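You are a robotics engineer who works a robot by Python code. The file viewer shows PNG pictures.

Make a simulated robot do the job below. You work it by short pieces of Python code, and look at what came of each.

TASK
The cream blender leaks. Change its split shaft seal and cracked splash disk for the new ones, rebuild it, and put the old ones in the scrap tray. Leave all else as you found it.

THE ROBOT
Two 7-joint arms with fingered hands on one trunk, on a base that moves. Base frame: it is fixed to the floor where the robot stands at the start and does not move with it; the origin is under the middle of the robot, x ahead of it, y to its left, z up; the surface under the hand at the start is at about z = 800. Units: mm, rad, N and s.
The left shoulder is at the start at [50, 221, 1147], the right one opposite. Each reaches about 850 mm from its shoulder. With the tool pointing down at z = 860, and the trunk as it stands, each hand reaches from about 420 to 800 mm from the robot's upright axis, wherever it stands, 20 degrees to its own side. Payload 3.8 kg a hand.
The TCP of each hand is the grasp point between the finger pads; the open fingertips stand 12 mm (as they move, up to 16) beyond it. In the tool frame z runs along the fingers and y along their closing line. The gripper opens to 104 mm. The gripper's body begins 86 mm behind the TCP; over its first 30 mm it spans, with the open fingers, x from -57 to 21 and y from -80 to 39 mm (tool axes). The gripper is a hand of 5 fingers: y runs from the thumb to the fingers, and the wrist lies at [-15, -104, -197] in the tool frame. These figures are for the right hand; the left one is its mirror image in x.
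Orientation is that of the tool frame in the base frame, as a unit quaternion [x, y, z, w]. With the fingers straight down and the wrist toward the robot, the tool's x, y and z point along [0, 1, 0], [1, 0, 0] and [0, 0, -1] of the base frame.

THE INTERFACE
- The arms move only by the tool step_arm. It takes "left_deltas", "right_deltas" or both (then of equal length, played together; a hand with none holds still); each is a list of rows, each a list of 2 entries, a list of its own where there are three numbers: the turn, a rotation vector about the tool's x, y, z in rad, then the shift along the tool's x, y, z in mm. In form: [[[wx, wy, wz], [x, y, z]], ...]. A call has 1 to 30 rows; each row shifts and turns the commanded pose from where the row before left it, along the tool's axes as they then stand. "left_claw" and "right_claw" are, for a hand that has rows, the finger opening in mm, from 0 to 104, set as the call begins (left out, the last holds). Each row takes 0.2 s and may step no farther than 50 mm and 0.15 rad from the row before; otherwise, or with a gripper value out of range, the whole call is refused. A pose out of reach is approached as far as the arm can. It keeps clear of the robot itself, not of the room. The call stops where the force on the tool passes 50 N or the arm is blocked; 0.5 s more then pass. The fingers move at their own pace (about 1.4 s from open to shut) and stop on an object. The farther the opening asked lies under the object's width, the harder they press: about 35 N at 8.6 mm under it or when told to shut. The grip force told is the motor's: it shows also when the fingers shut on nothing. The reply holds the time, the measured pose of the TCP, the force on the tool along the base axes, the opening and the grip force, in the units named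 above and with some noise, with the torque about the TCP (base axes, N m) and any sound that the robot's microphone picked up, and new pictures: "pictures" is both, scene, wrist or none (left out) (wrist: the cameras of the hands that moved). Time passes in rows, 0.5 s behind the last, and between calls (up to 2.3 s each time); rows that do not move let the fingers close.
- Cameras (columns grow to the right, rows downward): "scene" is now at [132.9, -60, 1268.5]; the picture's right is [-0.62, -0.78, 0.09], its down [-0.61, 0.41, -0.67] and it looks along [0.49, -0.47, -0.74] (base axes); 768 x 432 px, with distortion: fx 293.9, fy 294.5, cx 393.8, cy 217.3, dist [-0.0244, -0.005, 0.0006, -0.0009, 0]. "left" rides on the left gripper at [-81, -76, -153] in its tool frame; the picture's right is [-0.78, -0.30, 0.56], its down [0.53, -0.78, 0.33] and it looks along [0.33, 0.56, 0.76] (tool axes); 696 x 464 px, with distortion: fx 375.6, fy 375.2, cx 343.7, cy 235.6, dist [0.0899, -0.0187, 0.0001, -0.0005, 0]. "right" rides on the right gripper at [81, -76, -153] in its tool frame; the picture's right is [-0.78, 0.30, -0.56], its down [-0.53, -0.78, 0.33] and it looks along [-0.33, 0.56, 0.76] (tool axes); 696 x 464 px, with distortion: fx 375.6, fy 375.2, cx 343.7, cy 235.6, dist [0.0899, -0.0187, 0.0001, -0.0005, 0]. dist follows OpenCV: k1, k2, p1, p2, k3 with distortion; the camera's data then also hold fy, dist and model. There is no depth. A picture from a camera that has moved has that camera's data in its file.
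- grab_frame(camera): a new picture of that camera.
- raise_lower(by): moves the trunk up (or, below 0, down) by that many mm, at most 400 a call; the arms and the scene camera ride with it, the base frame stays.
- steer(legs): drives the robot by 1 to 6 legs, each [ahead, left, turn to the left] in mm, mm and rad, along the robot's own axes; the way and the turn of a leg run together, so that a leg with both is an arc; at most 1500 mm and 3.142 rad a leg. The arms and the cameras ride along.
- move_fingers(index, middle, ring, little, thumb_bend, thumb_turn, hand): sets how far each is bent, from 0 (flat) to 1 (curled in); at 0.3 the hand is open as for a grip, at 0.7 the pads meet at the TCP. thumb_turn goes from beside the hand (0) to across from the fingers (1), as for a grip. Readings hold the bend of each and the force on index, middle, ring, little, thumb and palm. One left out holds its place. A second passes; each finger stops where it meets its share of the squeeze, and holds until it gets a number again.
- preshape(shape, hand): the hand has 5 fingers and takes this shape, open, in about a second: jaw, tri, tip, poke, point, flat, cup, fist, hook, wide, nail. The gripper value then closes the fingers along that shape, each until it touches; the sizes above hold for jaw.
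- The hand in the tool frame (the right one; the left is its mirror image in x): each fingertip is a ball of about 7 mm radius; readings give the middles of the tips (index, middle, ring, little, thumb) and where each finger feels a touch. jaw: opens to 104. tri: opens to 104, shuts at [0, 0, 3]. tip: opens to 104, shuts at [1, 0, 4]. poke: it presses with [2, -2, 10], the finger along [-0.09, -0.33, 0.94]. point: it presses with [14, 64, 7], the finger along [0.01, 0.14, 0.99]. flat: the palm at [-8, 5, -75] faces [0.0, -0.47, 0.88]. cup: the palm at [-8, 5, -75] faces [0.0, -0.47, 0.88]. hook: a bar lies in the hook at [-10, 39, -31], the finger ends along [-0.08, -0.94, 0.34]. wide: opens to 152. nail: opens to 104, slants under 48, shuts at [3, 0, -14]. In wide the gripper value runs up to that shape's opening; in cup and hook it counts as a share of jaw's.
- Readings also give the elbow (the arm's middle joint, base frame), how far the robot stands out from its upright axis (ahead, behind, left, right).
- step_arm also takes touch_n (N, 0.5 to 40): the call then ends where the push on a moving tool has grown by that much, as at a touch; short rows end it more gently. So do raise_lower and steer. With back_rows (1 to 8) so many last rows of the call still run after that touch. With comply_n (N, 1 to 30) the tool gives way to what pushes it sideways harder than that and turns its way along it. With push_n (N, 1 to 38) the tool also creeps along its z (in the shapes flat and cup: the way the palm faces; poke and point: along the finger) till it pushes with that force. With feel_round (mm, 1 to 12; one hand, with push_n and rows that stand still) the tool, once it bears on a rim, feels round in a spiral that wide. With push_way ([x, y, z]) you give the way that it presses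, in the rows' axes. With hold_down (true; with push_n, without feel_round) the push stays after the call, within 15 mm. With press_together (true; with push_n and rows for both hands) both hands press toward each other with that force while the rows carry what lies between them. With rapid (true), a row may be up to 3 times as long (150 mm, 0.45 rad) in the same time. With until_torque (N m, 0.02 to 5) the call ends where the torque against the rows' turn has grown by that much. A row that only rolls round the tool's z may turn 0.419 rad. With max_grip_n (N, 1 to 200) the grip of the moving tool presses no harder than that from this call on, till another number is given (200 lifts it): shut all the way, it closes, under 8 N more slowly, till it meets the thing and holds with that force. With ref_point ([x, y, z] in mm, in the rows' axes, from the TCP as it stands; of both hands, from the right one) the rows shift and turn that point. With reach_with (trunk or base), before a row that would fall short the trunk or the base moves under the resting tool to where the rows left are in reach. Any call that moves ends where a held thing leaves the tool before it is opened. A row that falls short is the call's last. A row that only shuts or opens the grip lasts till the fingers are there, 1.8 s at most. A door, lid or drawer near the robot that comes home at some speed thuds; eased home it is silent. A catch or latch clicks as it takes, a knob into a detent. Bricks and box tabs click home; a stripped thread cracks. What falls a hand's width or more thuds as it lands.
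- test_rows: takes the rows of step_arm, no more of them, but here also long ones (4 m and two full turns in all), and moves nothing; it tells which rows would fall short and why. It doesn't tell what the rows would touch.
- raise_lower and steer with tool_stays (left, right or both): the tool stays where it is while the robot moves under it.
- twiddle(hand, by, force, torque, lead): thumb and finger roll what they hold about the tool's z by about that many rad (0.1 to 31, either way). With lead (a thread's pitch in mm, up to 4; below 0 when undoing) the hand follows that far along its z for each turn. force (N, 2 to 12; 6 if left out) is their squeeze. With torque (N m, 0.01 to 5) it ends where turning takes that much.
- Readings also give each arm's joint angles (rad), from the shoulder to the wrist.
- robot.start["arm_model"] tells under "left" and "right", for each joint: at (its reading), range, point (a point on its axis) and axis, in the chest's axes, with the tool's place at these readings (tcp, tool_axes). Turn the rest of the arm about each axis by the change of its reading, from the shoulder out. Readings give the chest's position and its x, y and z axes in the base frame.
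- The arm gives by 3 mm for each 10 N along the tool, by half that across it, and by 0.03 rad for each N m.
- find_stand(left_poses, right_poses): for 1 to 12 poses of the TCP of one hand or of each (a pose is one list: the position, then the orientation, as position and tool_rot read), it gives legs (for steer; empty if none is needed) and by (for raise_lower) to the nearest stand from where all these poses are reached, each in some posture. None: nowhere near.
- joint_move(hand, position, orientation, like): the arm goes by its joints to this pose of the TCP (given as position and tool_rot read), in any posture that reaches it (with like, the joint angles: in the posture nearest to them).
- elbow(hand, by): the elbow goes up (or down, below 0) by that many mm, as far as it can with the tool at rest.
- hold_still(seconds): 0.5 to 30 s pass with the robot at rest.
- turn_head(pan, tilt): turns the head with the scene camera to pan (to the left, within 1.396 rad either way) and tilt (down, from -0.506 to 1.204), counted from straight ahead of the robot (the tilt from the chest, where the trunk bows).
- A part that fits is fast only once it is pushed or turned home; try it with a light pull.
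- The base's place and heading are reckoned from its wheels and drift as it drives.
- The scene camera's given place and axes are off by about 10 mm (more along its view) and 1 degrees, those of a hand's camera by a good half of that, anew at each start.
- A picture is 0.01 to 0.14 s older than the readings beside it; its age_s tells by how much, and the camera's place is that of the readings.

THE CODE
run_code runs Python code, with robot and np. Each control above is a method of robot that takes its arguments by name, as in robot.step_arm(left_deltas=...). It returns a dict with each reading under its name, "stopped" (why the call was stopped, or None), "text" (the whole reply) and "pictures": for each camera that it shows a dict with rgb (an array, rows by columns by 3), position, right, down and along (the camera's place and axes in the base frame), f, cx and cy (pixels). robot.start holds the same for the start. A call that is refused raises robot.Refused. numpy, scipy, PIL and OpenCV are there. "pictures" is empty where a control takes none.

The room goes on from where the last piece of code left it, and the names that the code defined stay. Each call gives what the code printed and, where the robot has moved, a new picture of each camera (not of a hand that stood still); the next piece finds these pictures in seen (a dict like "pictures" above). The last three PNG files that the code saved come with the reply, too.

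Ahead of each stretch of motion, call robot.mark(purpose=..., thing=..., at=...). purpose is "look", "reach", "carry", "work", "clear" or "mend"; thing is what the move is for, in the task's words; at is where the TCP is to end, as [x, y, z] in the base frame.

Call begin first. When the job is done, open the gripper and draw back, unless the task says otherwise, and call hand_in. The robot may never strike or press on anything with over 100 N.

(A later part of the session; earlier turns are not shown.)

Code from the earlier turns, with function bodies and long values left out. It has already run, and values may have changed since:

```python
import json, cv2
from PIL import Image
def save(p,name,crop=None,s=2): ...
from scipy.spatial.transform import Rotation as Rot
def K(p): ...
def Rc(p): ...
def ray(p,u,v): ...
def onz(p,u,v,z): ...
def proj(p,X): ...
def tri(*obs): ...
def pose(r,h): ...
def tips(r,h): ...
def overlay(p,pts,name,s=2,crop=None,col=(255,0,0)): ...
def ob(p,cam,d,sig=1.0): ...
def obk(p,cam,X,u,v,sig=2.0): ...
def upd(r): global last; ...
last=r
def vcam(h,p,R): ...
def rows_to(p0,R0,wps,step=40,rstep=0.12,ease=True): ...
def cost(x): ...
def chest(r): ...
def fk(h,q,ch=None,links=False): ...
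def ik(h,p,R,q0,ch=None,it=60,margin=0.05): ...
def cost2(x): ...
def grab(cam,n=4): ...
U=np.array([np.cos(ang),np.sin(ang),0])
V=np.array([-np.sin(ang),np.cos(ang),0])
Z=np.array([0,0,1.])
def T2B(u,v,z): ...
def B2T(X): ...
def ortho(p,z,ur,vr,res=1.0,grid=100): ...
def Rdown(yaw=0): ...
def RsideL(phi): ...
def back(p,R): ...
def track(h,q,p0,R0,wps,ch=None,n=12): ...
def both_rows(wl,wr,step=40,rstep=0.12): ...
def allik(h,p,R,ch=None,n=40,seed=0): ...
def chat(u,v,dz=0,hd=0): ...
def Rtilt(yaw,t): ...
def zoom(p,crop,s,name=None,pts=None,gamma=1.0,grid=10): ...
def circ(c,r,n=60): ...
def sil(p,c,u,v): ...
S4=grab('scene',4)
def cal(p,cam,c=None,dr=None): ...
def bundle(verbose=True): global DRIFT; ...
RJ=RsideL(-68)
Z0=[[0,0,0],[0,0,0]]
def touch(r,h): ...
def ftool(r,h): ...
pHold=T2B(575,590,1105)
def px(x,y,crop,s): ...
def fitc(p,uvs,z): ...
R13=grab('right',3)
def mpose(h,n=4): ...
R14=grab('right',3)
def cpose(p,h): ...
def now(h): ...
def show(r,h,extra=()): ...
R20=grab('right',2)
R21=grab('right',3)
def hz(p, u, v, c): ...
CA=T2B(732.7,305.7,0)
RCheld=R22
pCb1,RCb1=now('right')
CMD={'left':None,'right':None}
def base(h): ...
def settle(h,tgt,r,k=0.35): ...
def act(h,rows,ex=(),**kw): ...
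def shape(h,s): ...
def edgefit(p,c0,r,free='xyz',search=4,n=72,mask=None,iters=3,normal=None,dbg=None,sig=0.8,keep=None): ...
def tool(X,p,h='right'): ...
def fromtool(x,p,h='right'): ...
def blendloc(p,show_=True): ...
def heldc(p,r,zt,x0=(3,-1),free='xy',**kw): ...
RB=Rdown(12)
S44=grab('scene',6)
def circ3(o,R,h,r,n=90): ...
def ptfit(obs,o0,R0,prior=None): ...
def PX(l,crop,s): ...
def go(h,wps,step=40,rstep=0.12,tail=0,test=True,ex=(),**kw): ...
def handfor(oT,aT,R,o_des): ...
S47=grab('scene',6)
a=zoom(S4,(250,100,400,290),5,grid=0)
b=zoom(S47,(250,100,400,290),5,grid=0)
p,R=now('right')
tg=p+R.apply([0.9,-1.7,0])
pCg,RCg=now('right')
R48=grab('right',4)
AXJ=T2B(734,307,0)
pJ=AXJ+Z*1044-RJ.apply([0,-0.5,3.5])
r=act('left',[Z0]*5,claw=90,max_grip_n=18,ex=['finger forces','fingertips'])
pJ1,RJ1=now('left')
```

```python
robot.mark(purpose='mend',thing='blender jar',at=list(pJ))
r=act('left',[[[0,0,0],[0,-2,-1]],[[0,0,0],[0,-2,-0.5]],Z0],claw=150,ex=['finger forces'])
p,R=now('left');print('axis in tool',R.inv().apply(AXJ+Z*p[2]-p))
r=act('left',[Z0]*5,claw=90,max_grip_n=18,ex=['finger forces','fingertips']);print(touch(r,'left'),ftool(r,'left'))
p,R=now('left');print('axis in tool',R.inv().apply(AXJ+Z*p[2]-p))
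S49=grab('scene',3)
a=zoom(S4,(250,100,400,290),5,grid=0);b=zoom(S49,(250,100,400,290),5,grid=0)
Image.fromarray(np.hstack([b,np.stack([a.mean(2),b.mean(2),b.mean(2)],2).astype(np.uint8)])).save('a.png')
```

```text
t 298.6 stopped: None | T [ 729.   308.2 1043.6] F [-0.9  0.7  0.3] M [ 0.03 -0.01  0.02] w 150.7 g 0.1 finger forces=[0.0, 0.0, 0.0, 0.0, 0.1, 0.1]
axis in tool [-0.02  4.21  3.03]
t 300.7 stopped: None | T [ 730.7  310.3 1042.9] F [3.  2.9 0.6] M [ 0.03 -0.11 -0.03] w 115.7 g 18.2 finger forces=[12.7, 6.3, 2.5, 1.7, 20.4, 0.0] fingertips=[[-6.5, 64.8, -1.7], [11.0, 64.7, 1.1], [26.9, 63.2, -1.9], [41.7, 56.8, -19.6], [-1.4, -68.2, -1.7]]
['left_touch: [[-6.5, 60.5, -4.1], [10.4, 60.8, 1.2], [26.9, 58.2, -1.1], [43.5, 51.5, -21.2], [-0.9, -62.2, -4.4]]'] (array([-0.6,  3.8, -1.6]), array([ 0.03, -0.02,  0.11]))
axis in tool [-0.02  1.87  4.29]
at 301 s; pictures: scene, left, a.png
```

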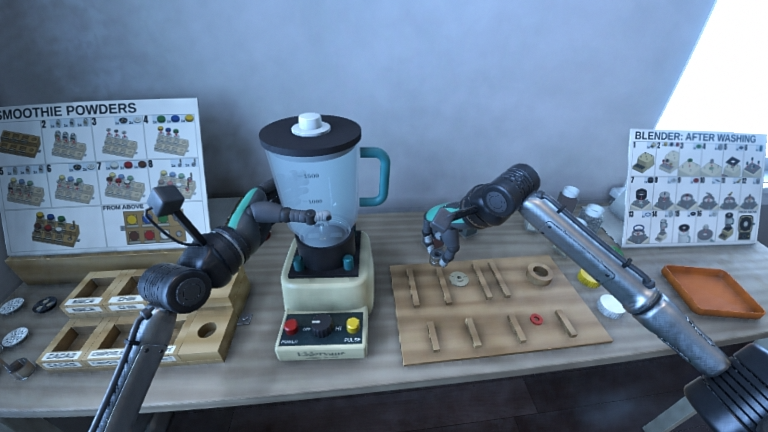

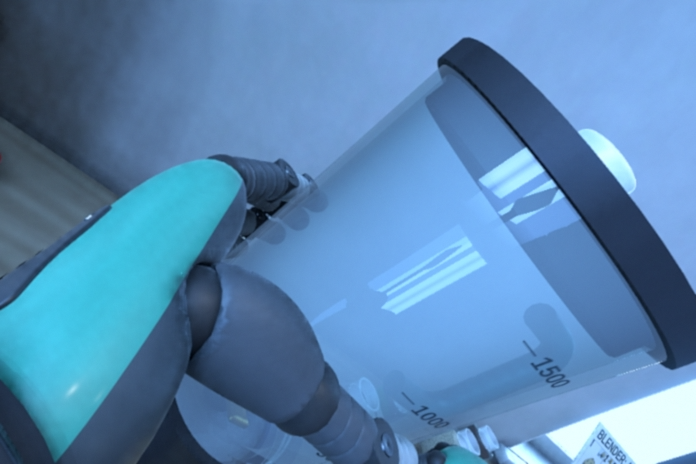

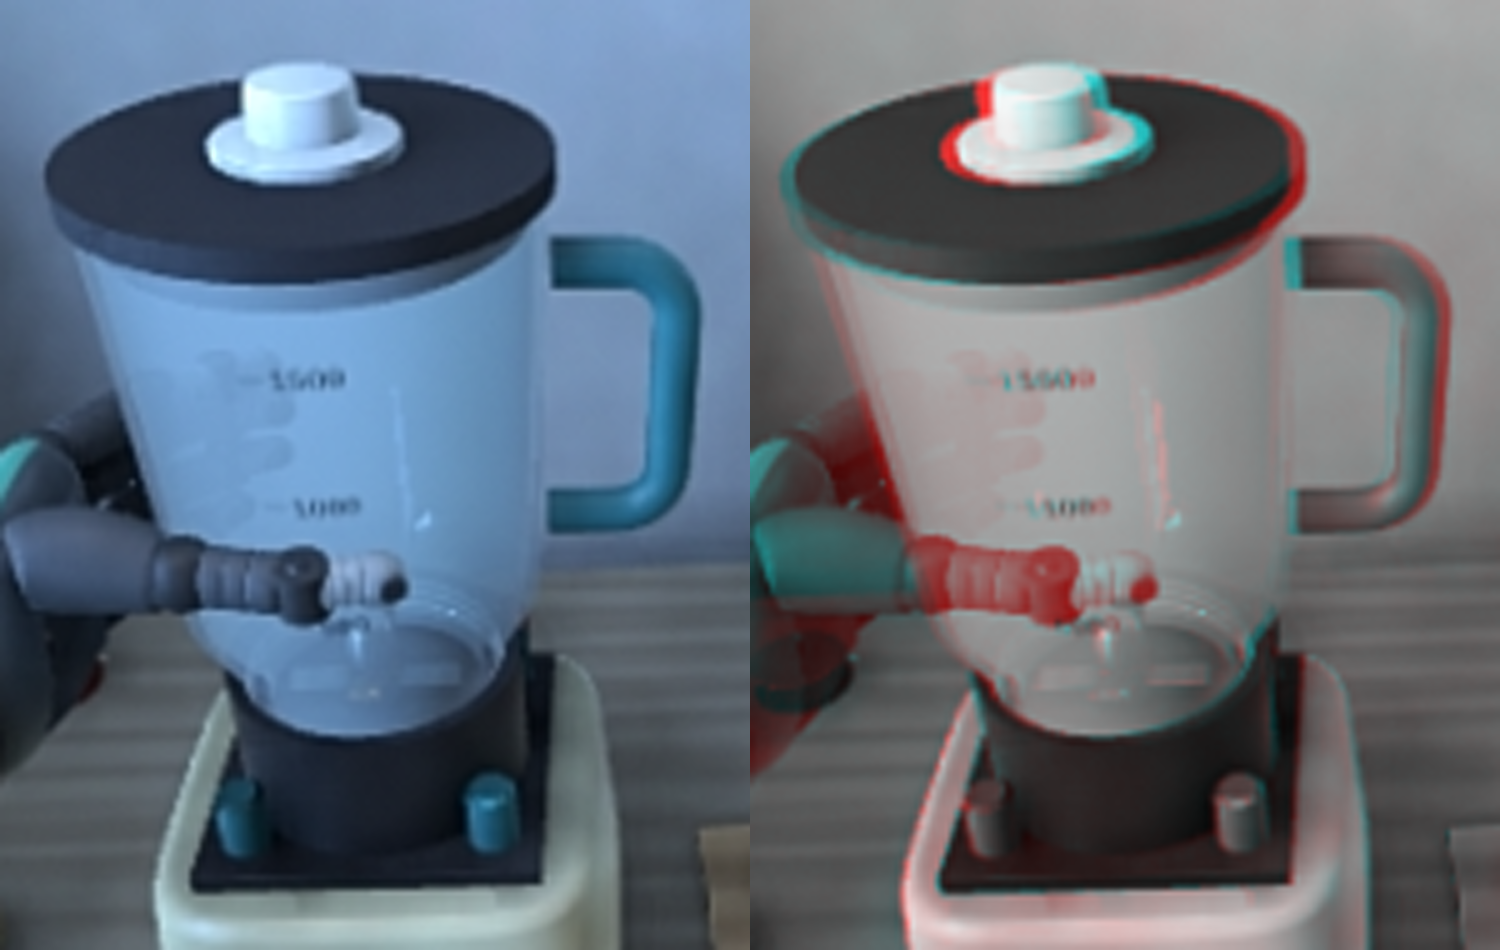

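```python
p,R=now('left');pJ1=p+R.apply([0,2.0,-1]);RJ1=R;L49=grab('left',2)
robot.mark(purpose='carry',thing='blender jar with collar',at=list(pHold))
RHold=RJ1*Rot.from_euler('y',-11,degrees=True);print(B2T(RHold.apply([0,0,1])))
CMD['left']=None
r=go('left',[(pJ1+Z*3,RJ1),(pJ1+Z*18,RJ1),(pJ1+Z*45,RJ1),(pJ1+Z*62+T2B(-15,30,0),RJ1),(pHold,RHold)],step=26,ex=['finger forces'])
L50=grab('left',2)
robot.mark(purpose='carry',thing='drive coupling',at=list(CA+Z*937))
RS=Rdown(92)
r=go('right',[(T2B(725,170,975),Rdown(55)),(CA+Z*975-V*20,RS),(CA+Z*946,RS)],step=32,tail=1,ex=['joint angles'])
R51=grab('right',4)
def padhole(p,keep=lambda a:True,**kw):
    c_=cal(p,'right');t,R=cpose(p,'right');yaw=np.degrees(np.arctan2(R.apply([0,1,0])@V,R.apply([0,1,0])@U))
    o=edgefit(c_,CA+Z*912,25.6,'xy',search=3.5,keep=lambda a:44<(a-yaw)%360<189);return tool(o[0],p).round(2),o[3]
for nm,pp,zt in (('R51',R51,-4.5),('R48',R48,-4.5),('R22',RCheld,-1.3),('R21',R21,1),('R20',R20,-4),('R13',R13,-2),('R14',R14,-4)):
    print(nm,B2T(cpose(pp,'right')[0]),heldc(pp,14.7,zt,x0=(0.5,0),free='xyz',search=3),heldc(pp,7,zt,x0=(0.5,0),free='xyr',search=3),padhole(pp) if nm!='R48' else '')
Image.fromarray(np.hstack([zoom(R51,(260,230,410,370),6,gamma=.7),zoom(RCheld,(260,230,410,370),6,gamma=.7)])).save('a.png')
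```

```text
[ 0.37 -0.91  0.19]
t 304.7 stopped: None | T [ 574.2  592.9 1107.2] F [-0.4 -0.4 -8.1] M [ 0.09  0.01 -0.04] w 115.8 g 17.5 finger forces=[11.9, 5.0, 3.1, 1.5, 21.0, 0.1]
t 308.5 stopped: None | T [732.2 308.2 948.2] F [-1.   0.1 -0.7] M [ 0.01 -0.   -0.03] w 26.1 g 11.2 joint angles=[1.379, 0.054, -0.808, 0.892, 1.354, -1.496, -0.953]
R51 [732.2  308.21 948.21] (array([-0.02, -0.1 , -3.46]), 14.7, 53) (array([ 0.57, -0.78, -4.5 ]), np.float64(7.01), 68) (array([-0.81, -3.25, 36.2 ]), 26)
R48 [713.92  92.25 900.65] (array([-4.41,  3.61,  2.87]), 14.7, 55) (array([ 0.32, -0.79, -4.5 ]), np.float64(6.99), 68) 
R22 [732.81 307.11 941.82] (array([-0.05, -1.2 , -3.39]), 14.7, 53) (array([-1.07, -0.1 , -1.29]), np.float64(7.15), 69) (array([-1.35, -0.6 , 29.83]), 9)
R21 [732.39 307.46 937.8 ] (array([-0.24, -1.32, -0.14]), 14.7, 63) (array([-0.71, -0.73,  1.  ]), np.float64(7.09), 65) (array([-1.16, -0.61, 25.8 ]), 9)
R20 [733.88 304.84 931.33] (array([-0.77, -0.08, -3.43]), 14.7, 64) (array([-0.39, -0.4 , -4.  ]), np.float64(7.08), 71) (array([-1.09,  0.18, 19.33]), 10)
R13 [732.73 306.47 933.58] (array([-0.38, -0.72, -3.91]), 14.7, 61) (array([-1.34,  0.19, -2.  ]), np.float64(7.16), 65) (array([-1.9 ,  0.61, 21.58]), 18)
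R14 [730.8  305.51 931.03] (array([ 0.85, -0.02, -5.51]), 14.7, 45) (array([ 0.05,  0.69, -4.  ]), np.float64(7.14), 66) (array([-0.34,  1.01, 19.03]), 18)
at 309 s; pictures: scene, right, left, a.png
```

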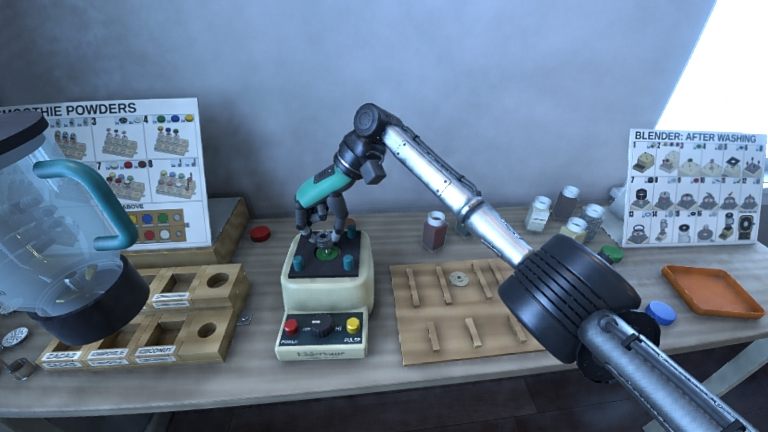

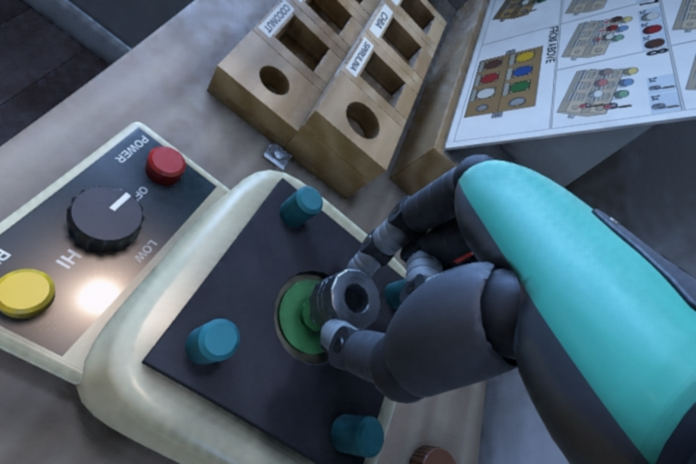

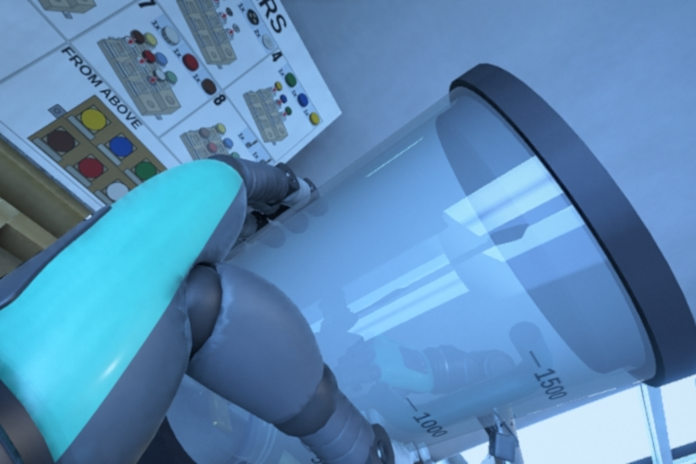

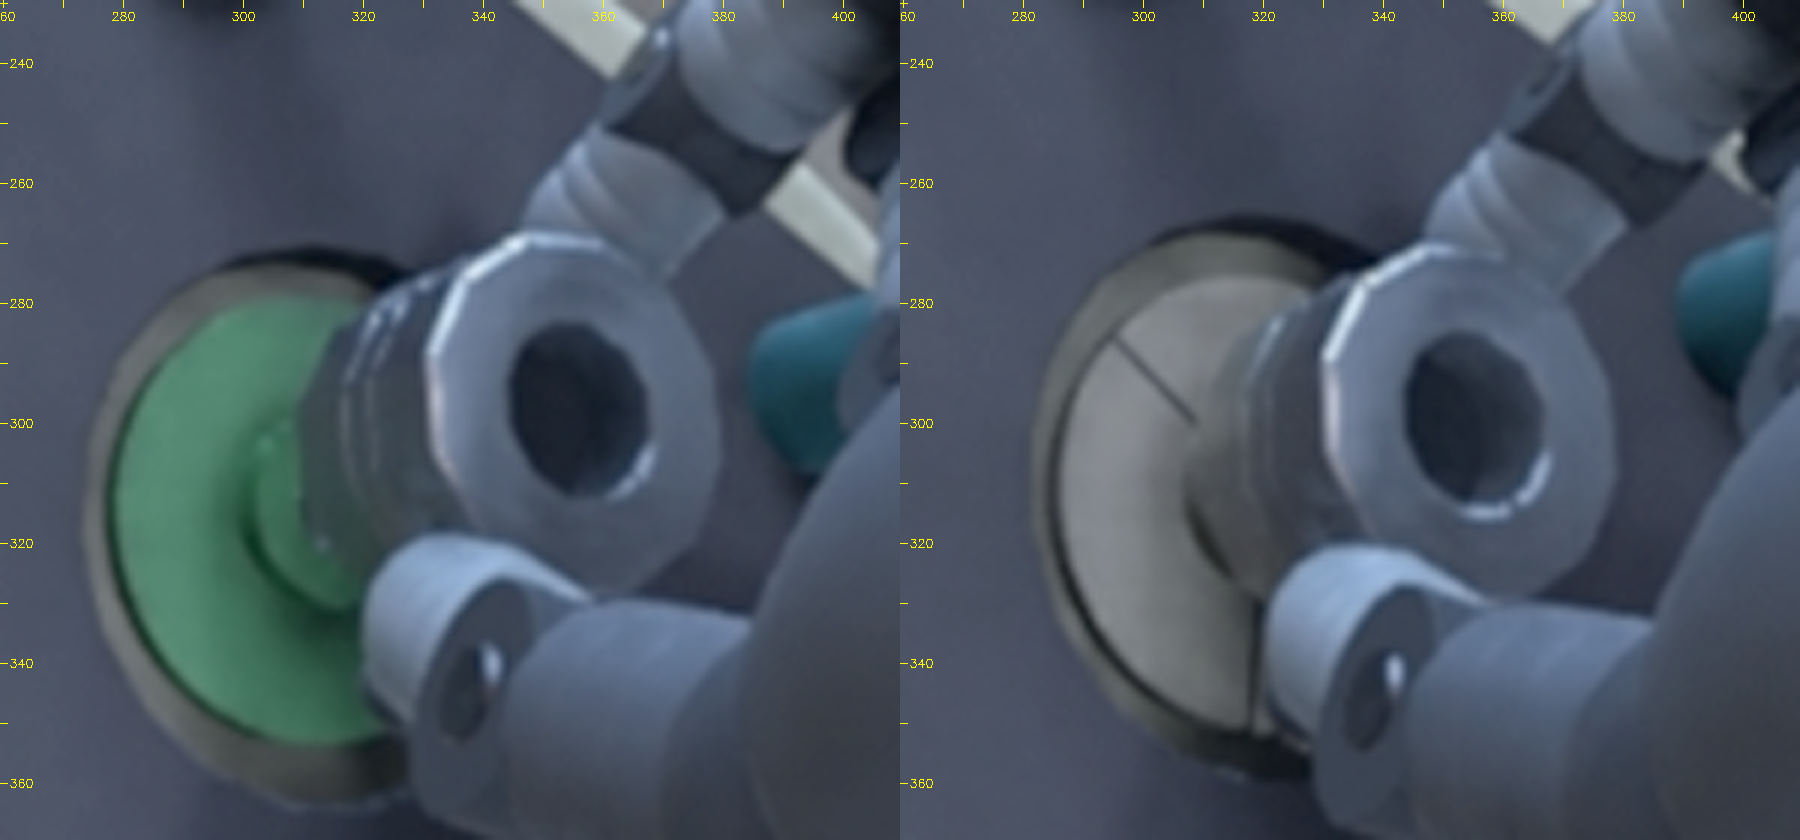

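```python
L51=grab('left',2)
print('\n'.join(l for l in last['text'].split('\n') if l.startswith('left')))
g3=[p['rgb'].mean(2) for p in (L49,L50,L51)]
Image.fromarray(cv2.resize(np.stack(g3,2).astype(np.uint8),None,fx=2,fy=2)).save('a.png')
```

```text
left_position: [768.9, 300.6, 1106.9]
left_tool_rot: [-0.462, -0.441, 0.556, -0.532]
left_wrist_force: [0.5, -0.2, -7.8]
left_torque: [0.12, -0.05, 0.02]
left_gripper_width: 116.3
left_gripper_force: 18.5
left_shape: wide
left_bend: [0.29, 0.28, 0.29, 0.32, 0.06, 0.98]
left_finger forces: [11.6, 4.8, 3.3, 2.9, 21.8, 0.0]
left_fingertips: [[-4.5, 62.8, 0.2], [11.3, 62.5, 1.2], [28.4, 62.1, -0.8], [45.2, 56.6, -19.2], [1.9, -69.6, -3.9]]
left_touch: [[-5.1, 57.6, -2.3], [12.0, 57.9, 2.2], [28.6, 57.8, -1.7], [45.4, 49.3, -25.1], [0.9, -64.3, -3.3]]
left_joint angles: [-0.115, 0.415, 0.75, 2.173, 1.866, -0.929, 0.759]
left_elbow: [389.0, 501.7, 889.7]
at 309 s; pictures: a.png
```

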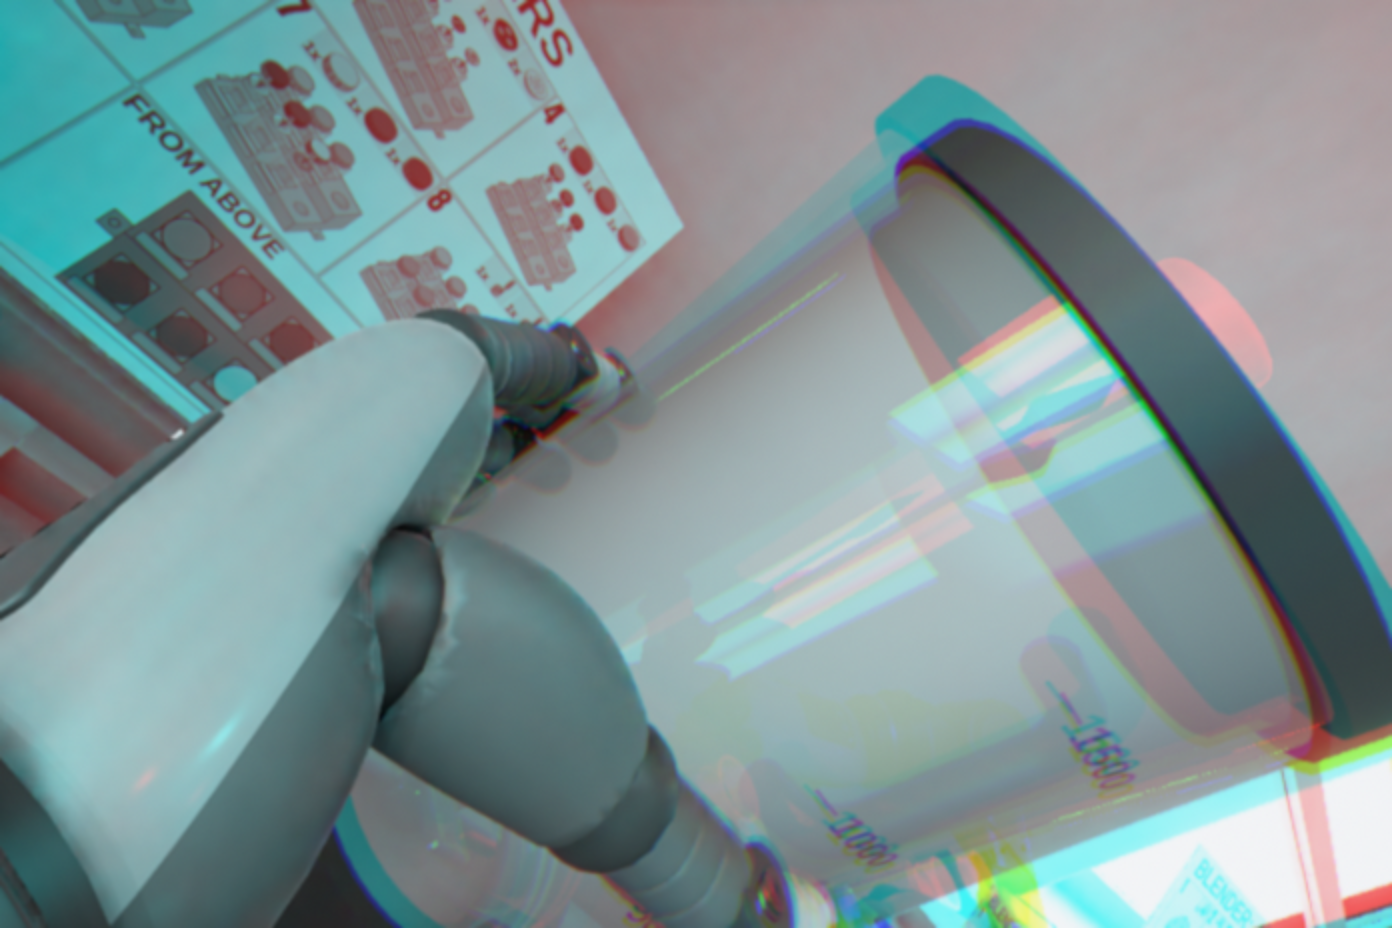

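```python
def lidpos():
    p=robot.grab_frame(camera='left')['pictures']['left'];g=p['rgb'].astype(float).mean(2);m=g[20:140,420:560]<0.62*np.median(g[20:60,560:660])
    ys,xs=np.nonzero(m);k=ys.min();return int(k+20),round(float(xs[ys<=k+2].mean()+420),1)
print(lidpos())
r=act('right',[[[0,0,0],[0.1,-1.4,3]],[[0,0,0],[0.1,-1.2,3]],Z0])
R52=grab('right',3);print(padhole(R52),heldc(R52,7,-4.5,x0=(0.5,0),free='xyr',search=3),lidpos(),r['left_gripper_width'])
```

```text
(64, 485.1)
t 309.6 stopped: None | T [733.5 303.  942.3] F [ 0.8  0.7 -0.3] M [ 0.04 -0.   -0.01] w 26.1 g 11.6 
(array([-1.9 ,  3.28, 30.28]), 12) (array([ 0.62, -0.74, -4.5 ]), np.float64(6.98), 66) (66, 486.8) 114.7
at 310 s; pictures: scene, right
```

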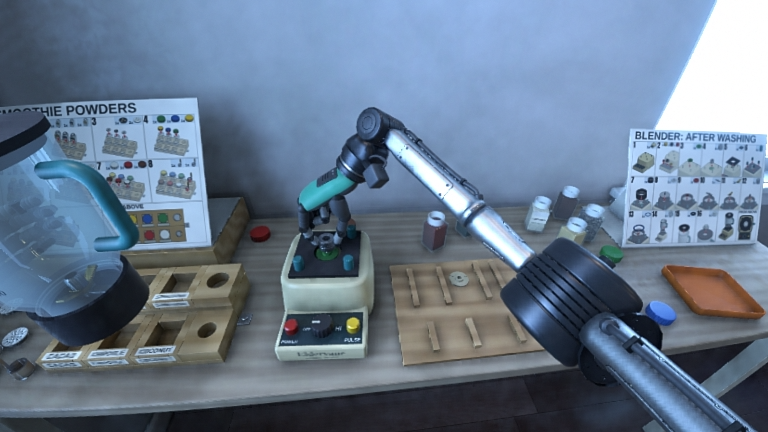

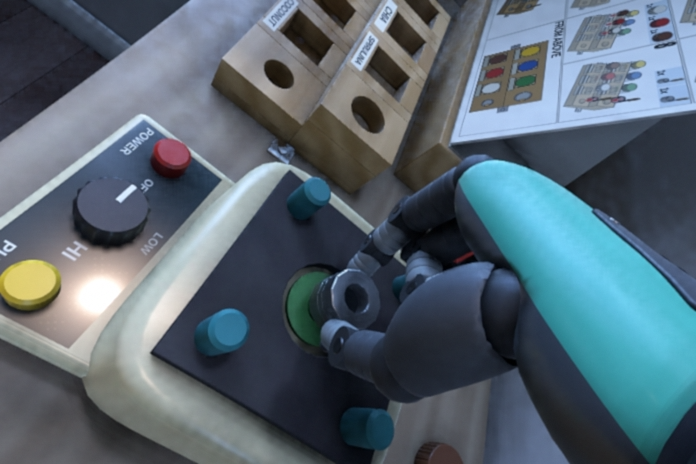

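```python
def settle(h,tgt,r,k=0.0):
    p,R=now(h)
    if r['stopped'] or tgt is None or np.linalg.norm(p-tgt[0])>6: CMD[h]=None;return
    CMD[h]=(tgt[0],tgt[1])
r=act('right',[[[0,0,0],[-0.5,2.6,1.5]]]+[[[0,0,0],[0,0,1.5]]]*6,touch_n=2.0)
R53=grab('right',3);print(padhole(R53),heldc(R53,7,-4.5,x0=(0.5,0),free='xyr',search=3),lidpos(),r['left_gripper_width'])
Image.fromarray(np.hstack([zoom(R53,(260,230,410,370),6,gamma=.7),zoom(RCheld,(260,230,410,370),6,gamma=.7)])).save('a.png')
```

```text
t 310.9 stopped: stopped in row 4 (right hand): the force on the tool changed by as much as was asked; the commanded pose now lies on the row's line, as far along as the tool got | T [733.9 307.8 940.1] F [ 0.  -0.3 -0.3] M [ 0.04  0.02 -0.01] w 26.1 g 11.0 
(array([-1.18, -2.98, 28.11]), 19) (array([ 0.76, -0.68, -4.5 ]), np.float64(7.05), 61) (66, 486.6) 114.7
at 311 s; pictures: scene, right, a.png
```

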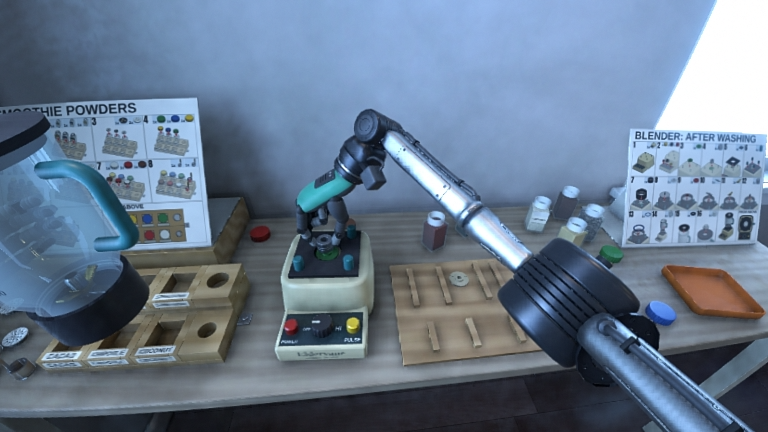

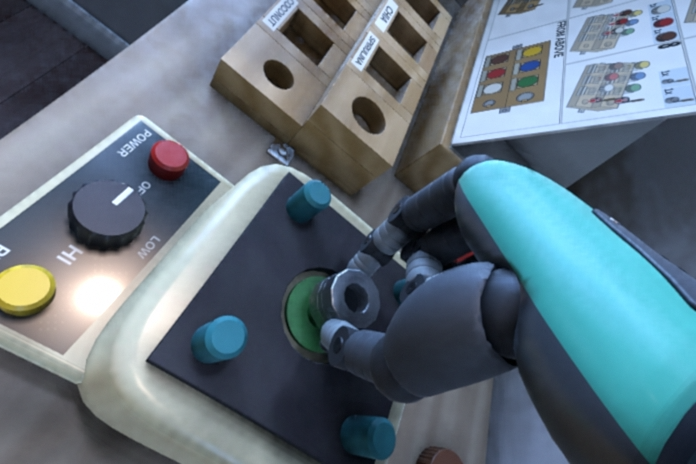

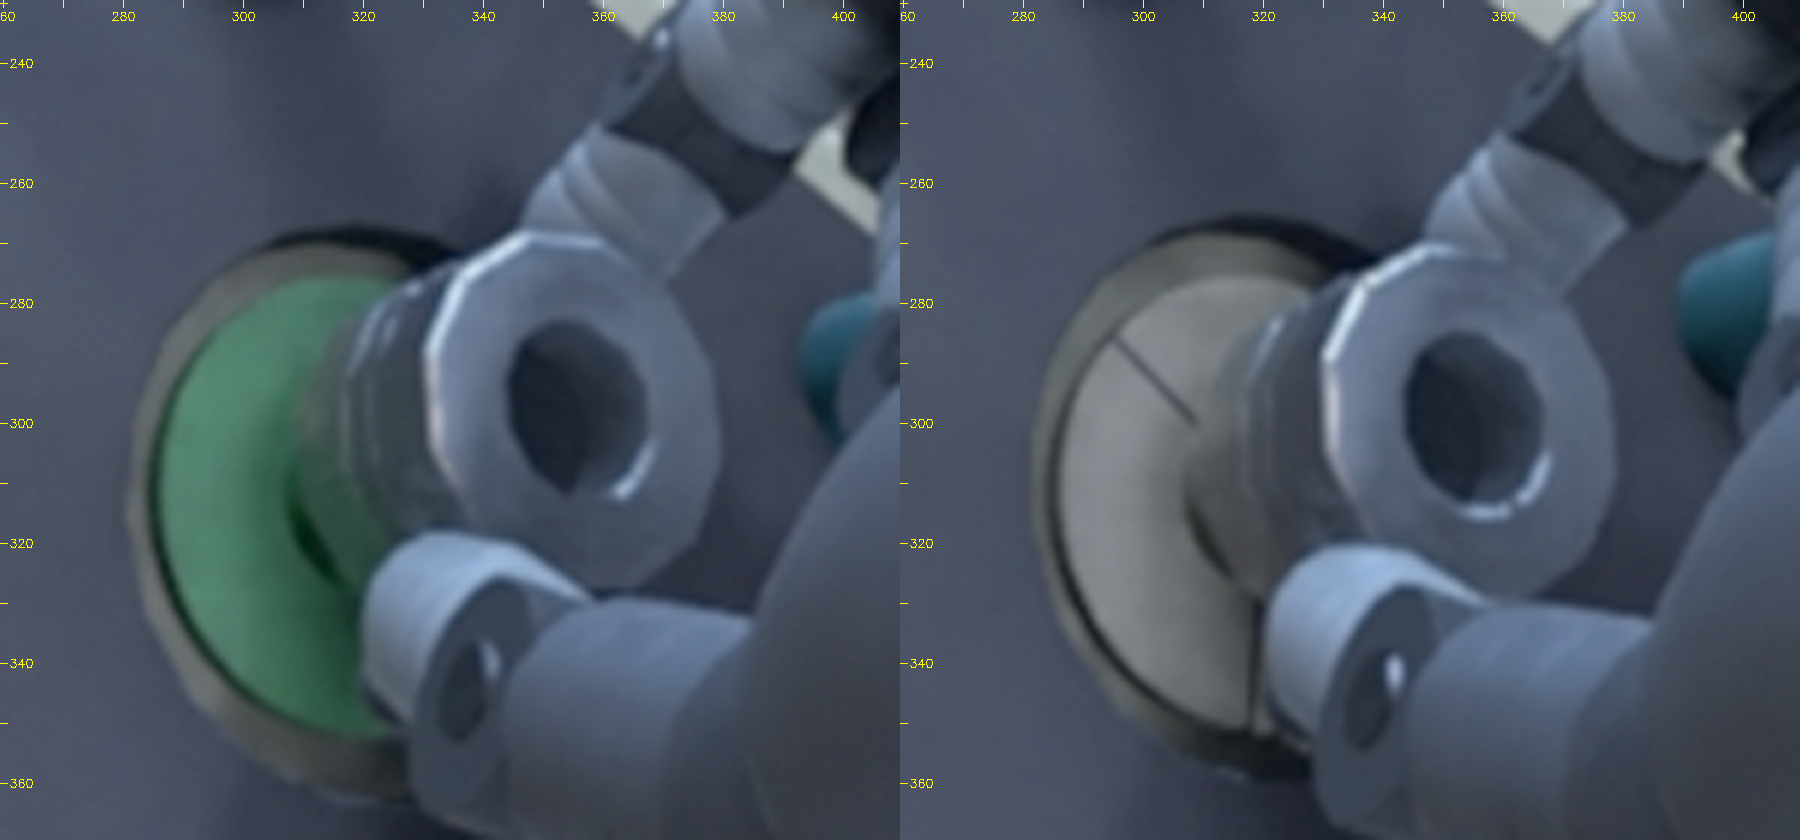

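```python
r=act('right',[[[0,0,0],[0,-0.6,0]]]*3+[Z0]*3,push_n=2.5)
R53=grab('right',3);print(r.get('right_mean force'),padhole(R53),heldc(R53,7,-4.5,x0=(0.5,0),free='xyr',search=3),lidpos(),r['left_gripper_width'])
Image.fromarray(np.hstack([zoom(R53,(260,230,410,370),6,gamma=.7),zoom(R21,(260,230,410,370),6,gamma=.7)])).save('a.png')
```

```text
t 312.4 stopped: None | T [732.4 305.  935.9] F [ 0.1 -1.7  1.9] M [0.01 0.04 0.01] w 25.8 g 11.2 
[0.33, -1.11, 0.15] (array([-1.75,  2.33, 23.87]), 15) (array([ 0.85, -1.23, -4.5 ]), np.float64(7.01), 66) (64, 486.1) 116.0
at 312 s; pictures: scene, a.png
```

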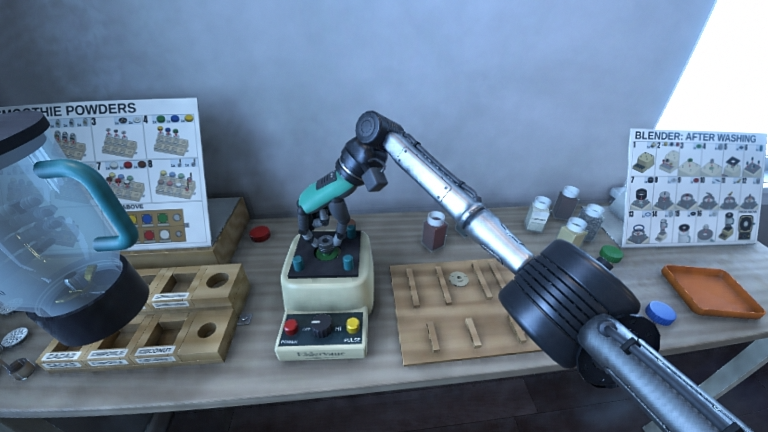

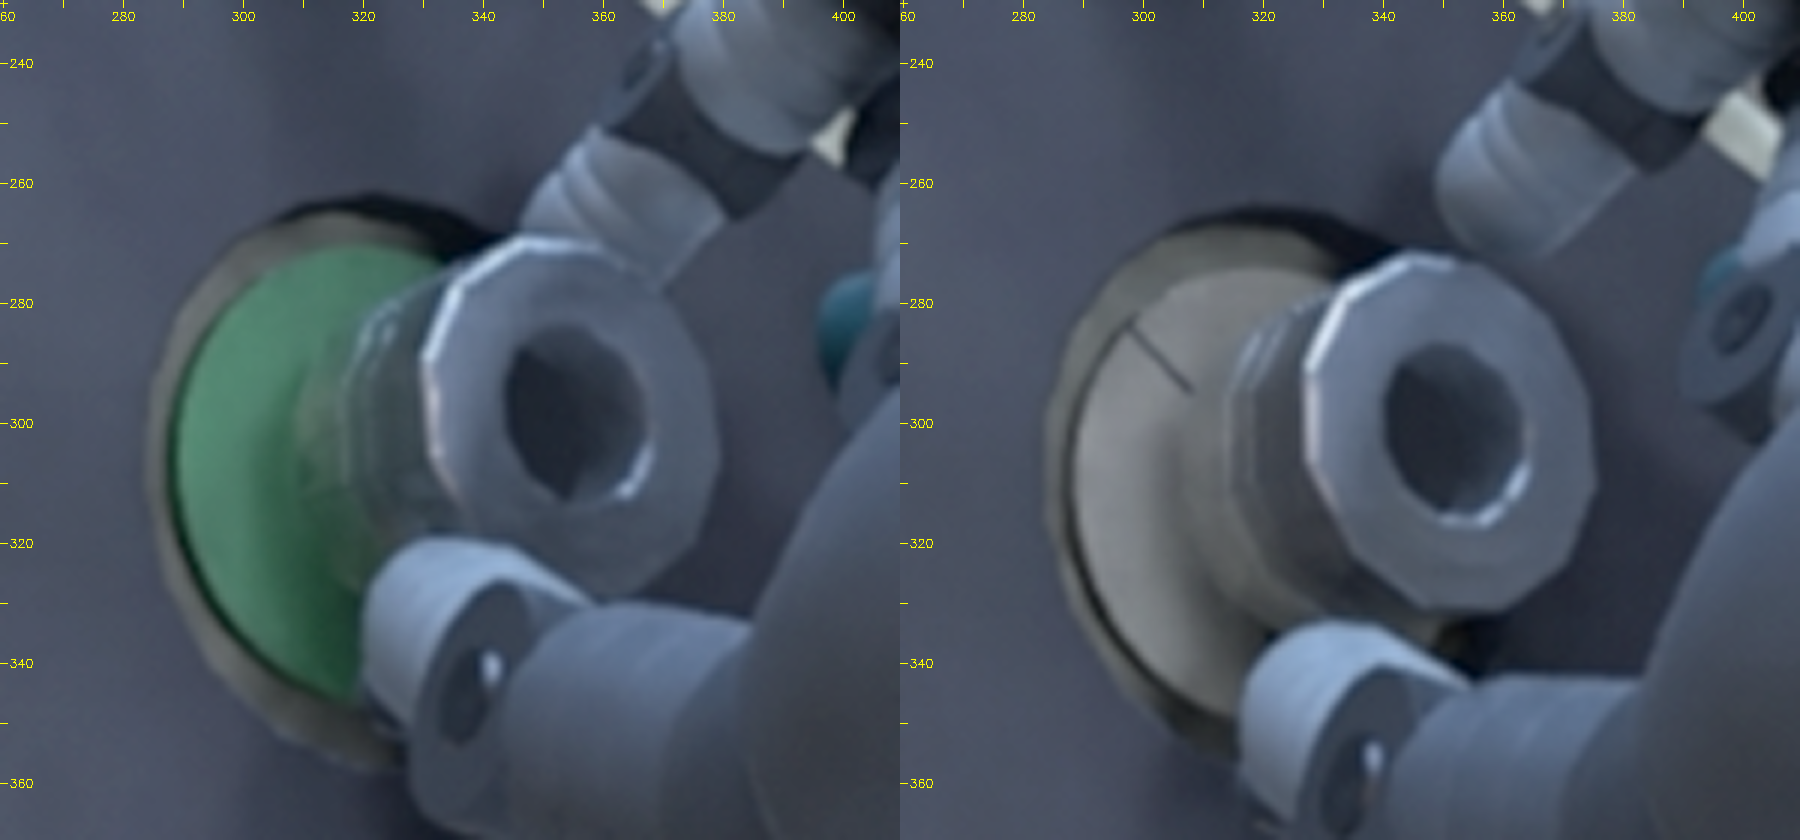

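```python
def yawof(R): y=R.apply([0,1,0]);return np.degrees(np.arctan2(y@V,y@U))
robot.mark(purpose='work',thing='drive coupling',at=list(CA+Z*931))
r=act('right',[[[0,0,0.31],[0,0,0]]]*8+[Z0],push_n=3,ref_point=[0.5,-0.6,0],until_torque=0.2,ex=['finger forces','joint angles'])
R54=grab('right',3);print(yawof(now('right')[1]),r.get('right_mean force'),heldc(R54,7,-4.5,x0=(0.5,0),free='xyr',search=3),lidpos(),r['left_gripper_width'])
zoom(R54,(260,230,410,370),5,'a.png',gamma=.7);
```

```text
t 314.4 stopped: None | T [733.  303.6 936.4] F [-0.6 -0.9  2.8] M [-0.02  0.01  0.01] w 25.9 g 10.7 finger forces=[10.2, 0.0, 0.0, 0.1, 10.0, 0.1] joint angles=[1.297, -0.229, -0.915, 1.0, 0.096, -1.974, 1.574]
-50.06711318369255 None (array([ 1.07, -1.71, -4.5 ]), np.float64(7.03), 65) (65, 486.5) 116.0
at 315 s; pictures: scene, right, a.png
```

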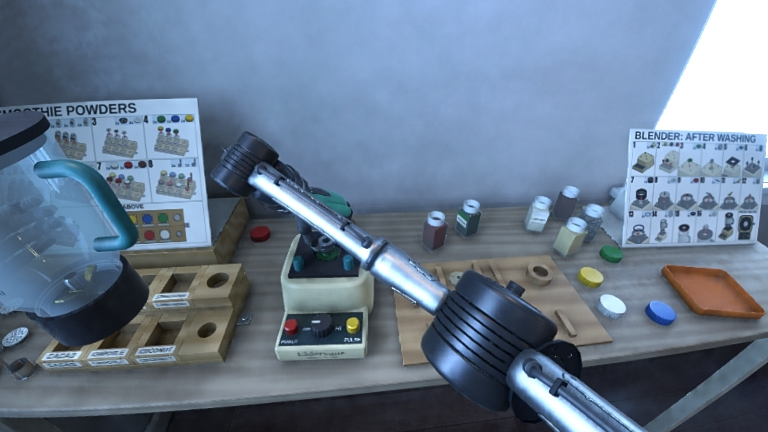

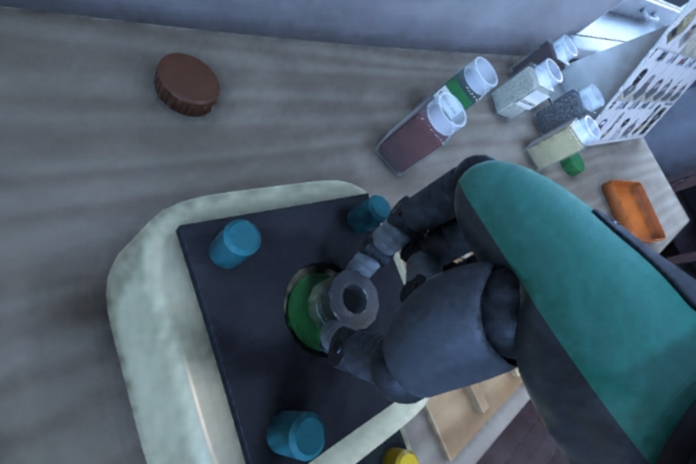

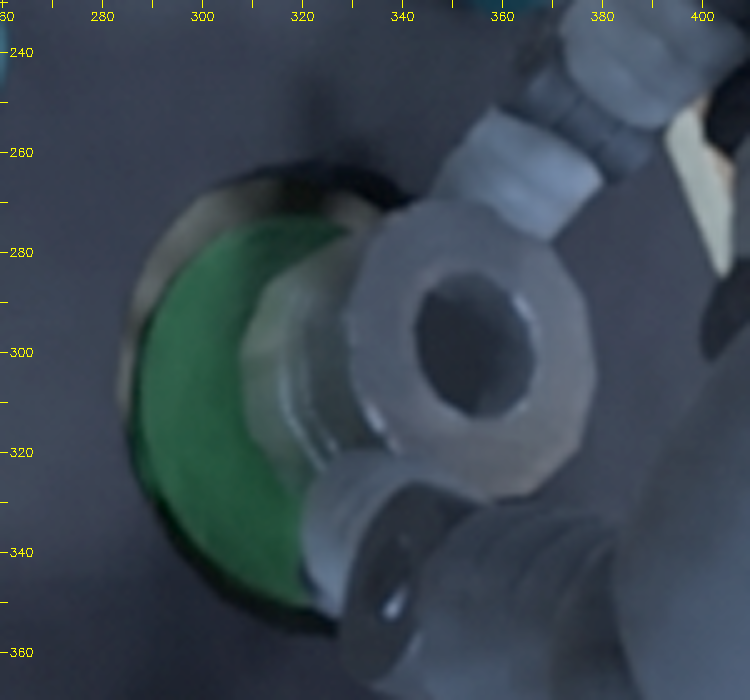

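```python
z0=now('right')[0][2]
r=act('right',[[[0,0,0],[0,0,-1.2]]]*4+[Z0],touch_n=6)
R55=grab('right',3);print(now('right')[0][2]-z0,r.get('right_mean force'),lidpos(),r['left_gripper_width'])
Image.fromarray(np.hstack([zoom(R54,(260,230,410,370),5,gamma=.7),zoom(R55,(260,230,410,370),5,gamma=.7)])).save('a.png')
```

```text
t 315.8 stopped: None | T [732.2 304.1 936.9] F [-2.4 -0.5 -4.1] M [ 0.01 -0.02  0.  ] w 25.7 g 10.9 
0.549243503667185 None (67, 487.8) 115.2
at 316 s; pictures: scene, a.png
```

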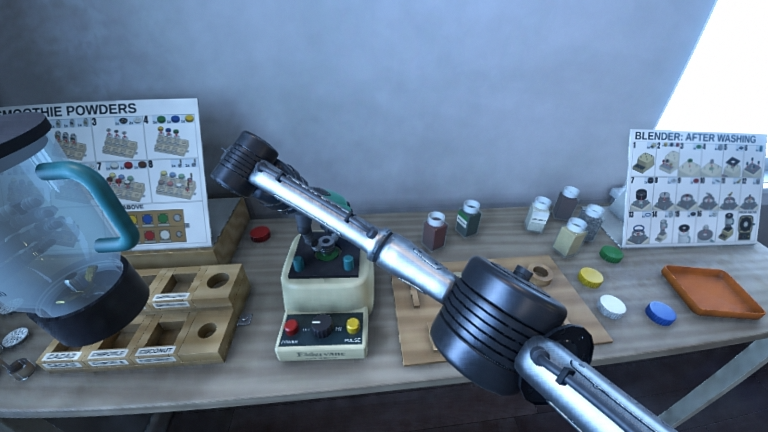

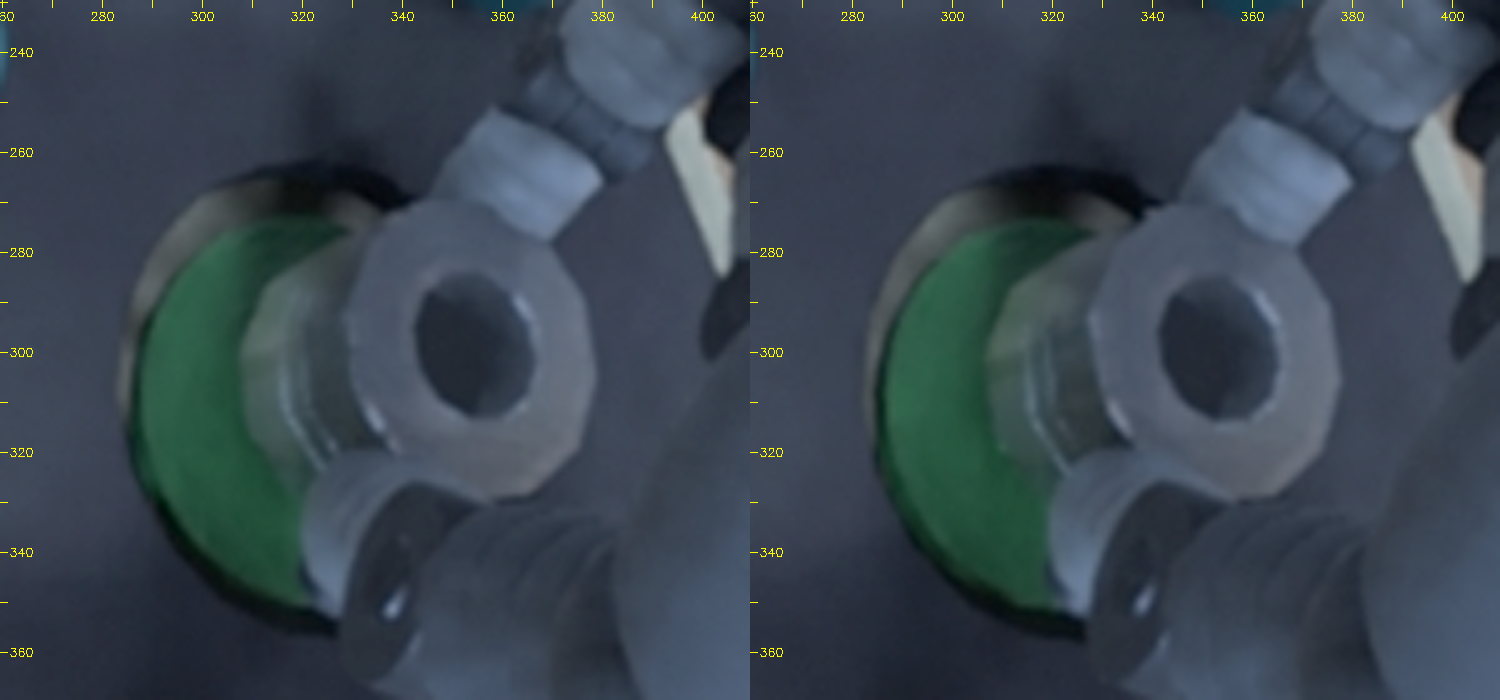

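```python
def roll(n,a,shift=(0,0,0),R=None):
    """n pure rolls of a rad each; shift is a base-frame vector spread over the rows"""
    rows=[];Rc_=R
    for i in range(n):
        s=[0.,0.,0.] if R is None else list(map(float,Rc_.inv().apply(np.array(shift)/n)))
        rows.append([[0,0,float(a)],s]); Rc_=None if R is None else Rc_*Rot.from_rotvec([0,0,a])
    return rows
def q(h,rows,**kw):
    if 'claw' in kw: kw[h+'_claw']=kw.pop('claw')
    r=upd(robot.step_arm(**{h+'_deltas':rows},**kw));CMD[h]=None;return r
zc=935.0;total=2.48
r=q('right',[[[0,0,0],[0,0,3.0]],Z0],claw=38);print(r['stopped'],B2T(now('right')[0]),r['right_gripper_width'])
CAX=T2B(732.8,305.3,0)
for k in range(5):
    p,R=now('right');y0=yawof(R);a=np.radians(97-y0)
    sh=(CAX+Z*zc-p)*[.5,.5,.6]
    r=q('right',roll(7,-a/7,sh,R),claw=38)
    if r['stopped']: print('return',r['stopped']);break
    p1,_=now('right')
    r=q('right',[Z0,Z0]+[[[0,0,0.40],[0,0,0.08]]]*6,claw=10,until_torque=0.15,ref_point=[0.4,-0.3,0])
    p2,R2=now('right');turned=np.radians(97-yawof(R2));total+=turned;zc-=turned/2/np.pi*1.25
    print(k,'t',r['time_s'],B2T(p1).round(1),B2T(p2).round(1),'turned',round(turned,2),round(total,1),'F',B2T(r['right_wrist_force']).round(1),'Mz',r['right_torque'][2],'w',r['right_gripper_width'],r['stopped'],'| jar',lidpos(),r['left_gripper_width'])
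    if r['stopped'] or r['left_gripper_width']<110 or lidpos()[0]>78: break
R56=grab('right',3);zoom(R56,(260,230,410,370),5,'a.png',gamma=.7);
```

```text
None [732.05 303.77 936.34] 32.3
0 t 322.0 [733.  303.  935.9] [734.1 303.1 936.1] turned 2.41 4.9 F [1.7 3.3 0.6] Mz -0.02 w 24.2 None | jar (67, 488.5) 116.2
1 t 327.5 [734.  303.4 933.2] [731.7 303.9 934.2] turned 2.39 7.3 F [1.  0.5 2.3] Mz 0.01 w 25.4 None | jar (70, 489.5) 113.9
2 t 332.6 [732.3 304.4 933.2] [734.  303.8 932.9] turned 2.4 9.7 F [3.  1.1 1.2] Mz 0.01 w 25.0 None | jar (71, 490.2) 113.3
3 t 337.4 [732.8 305.1 933.7] [731.6 306.8 935.3] turned 2.4 12.1 F [3.6 3.2 0.5] Mz 0.04 w 27.5 None | jar (71, 491.2) 115.2
4 t 343.2 [732.7 304.3 931.4] [732.3 303.6 931.4] turned 2.41 14.5 F [ 1.5  5.3 -0.3] Mz 0.03 w 25.2 None | jar (68, 488.0) 116.6
at 343 s; pictures: scene, right, a.png
```

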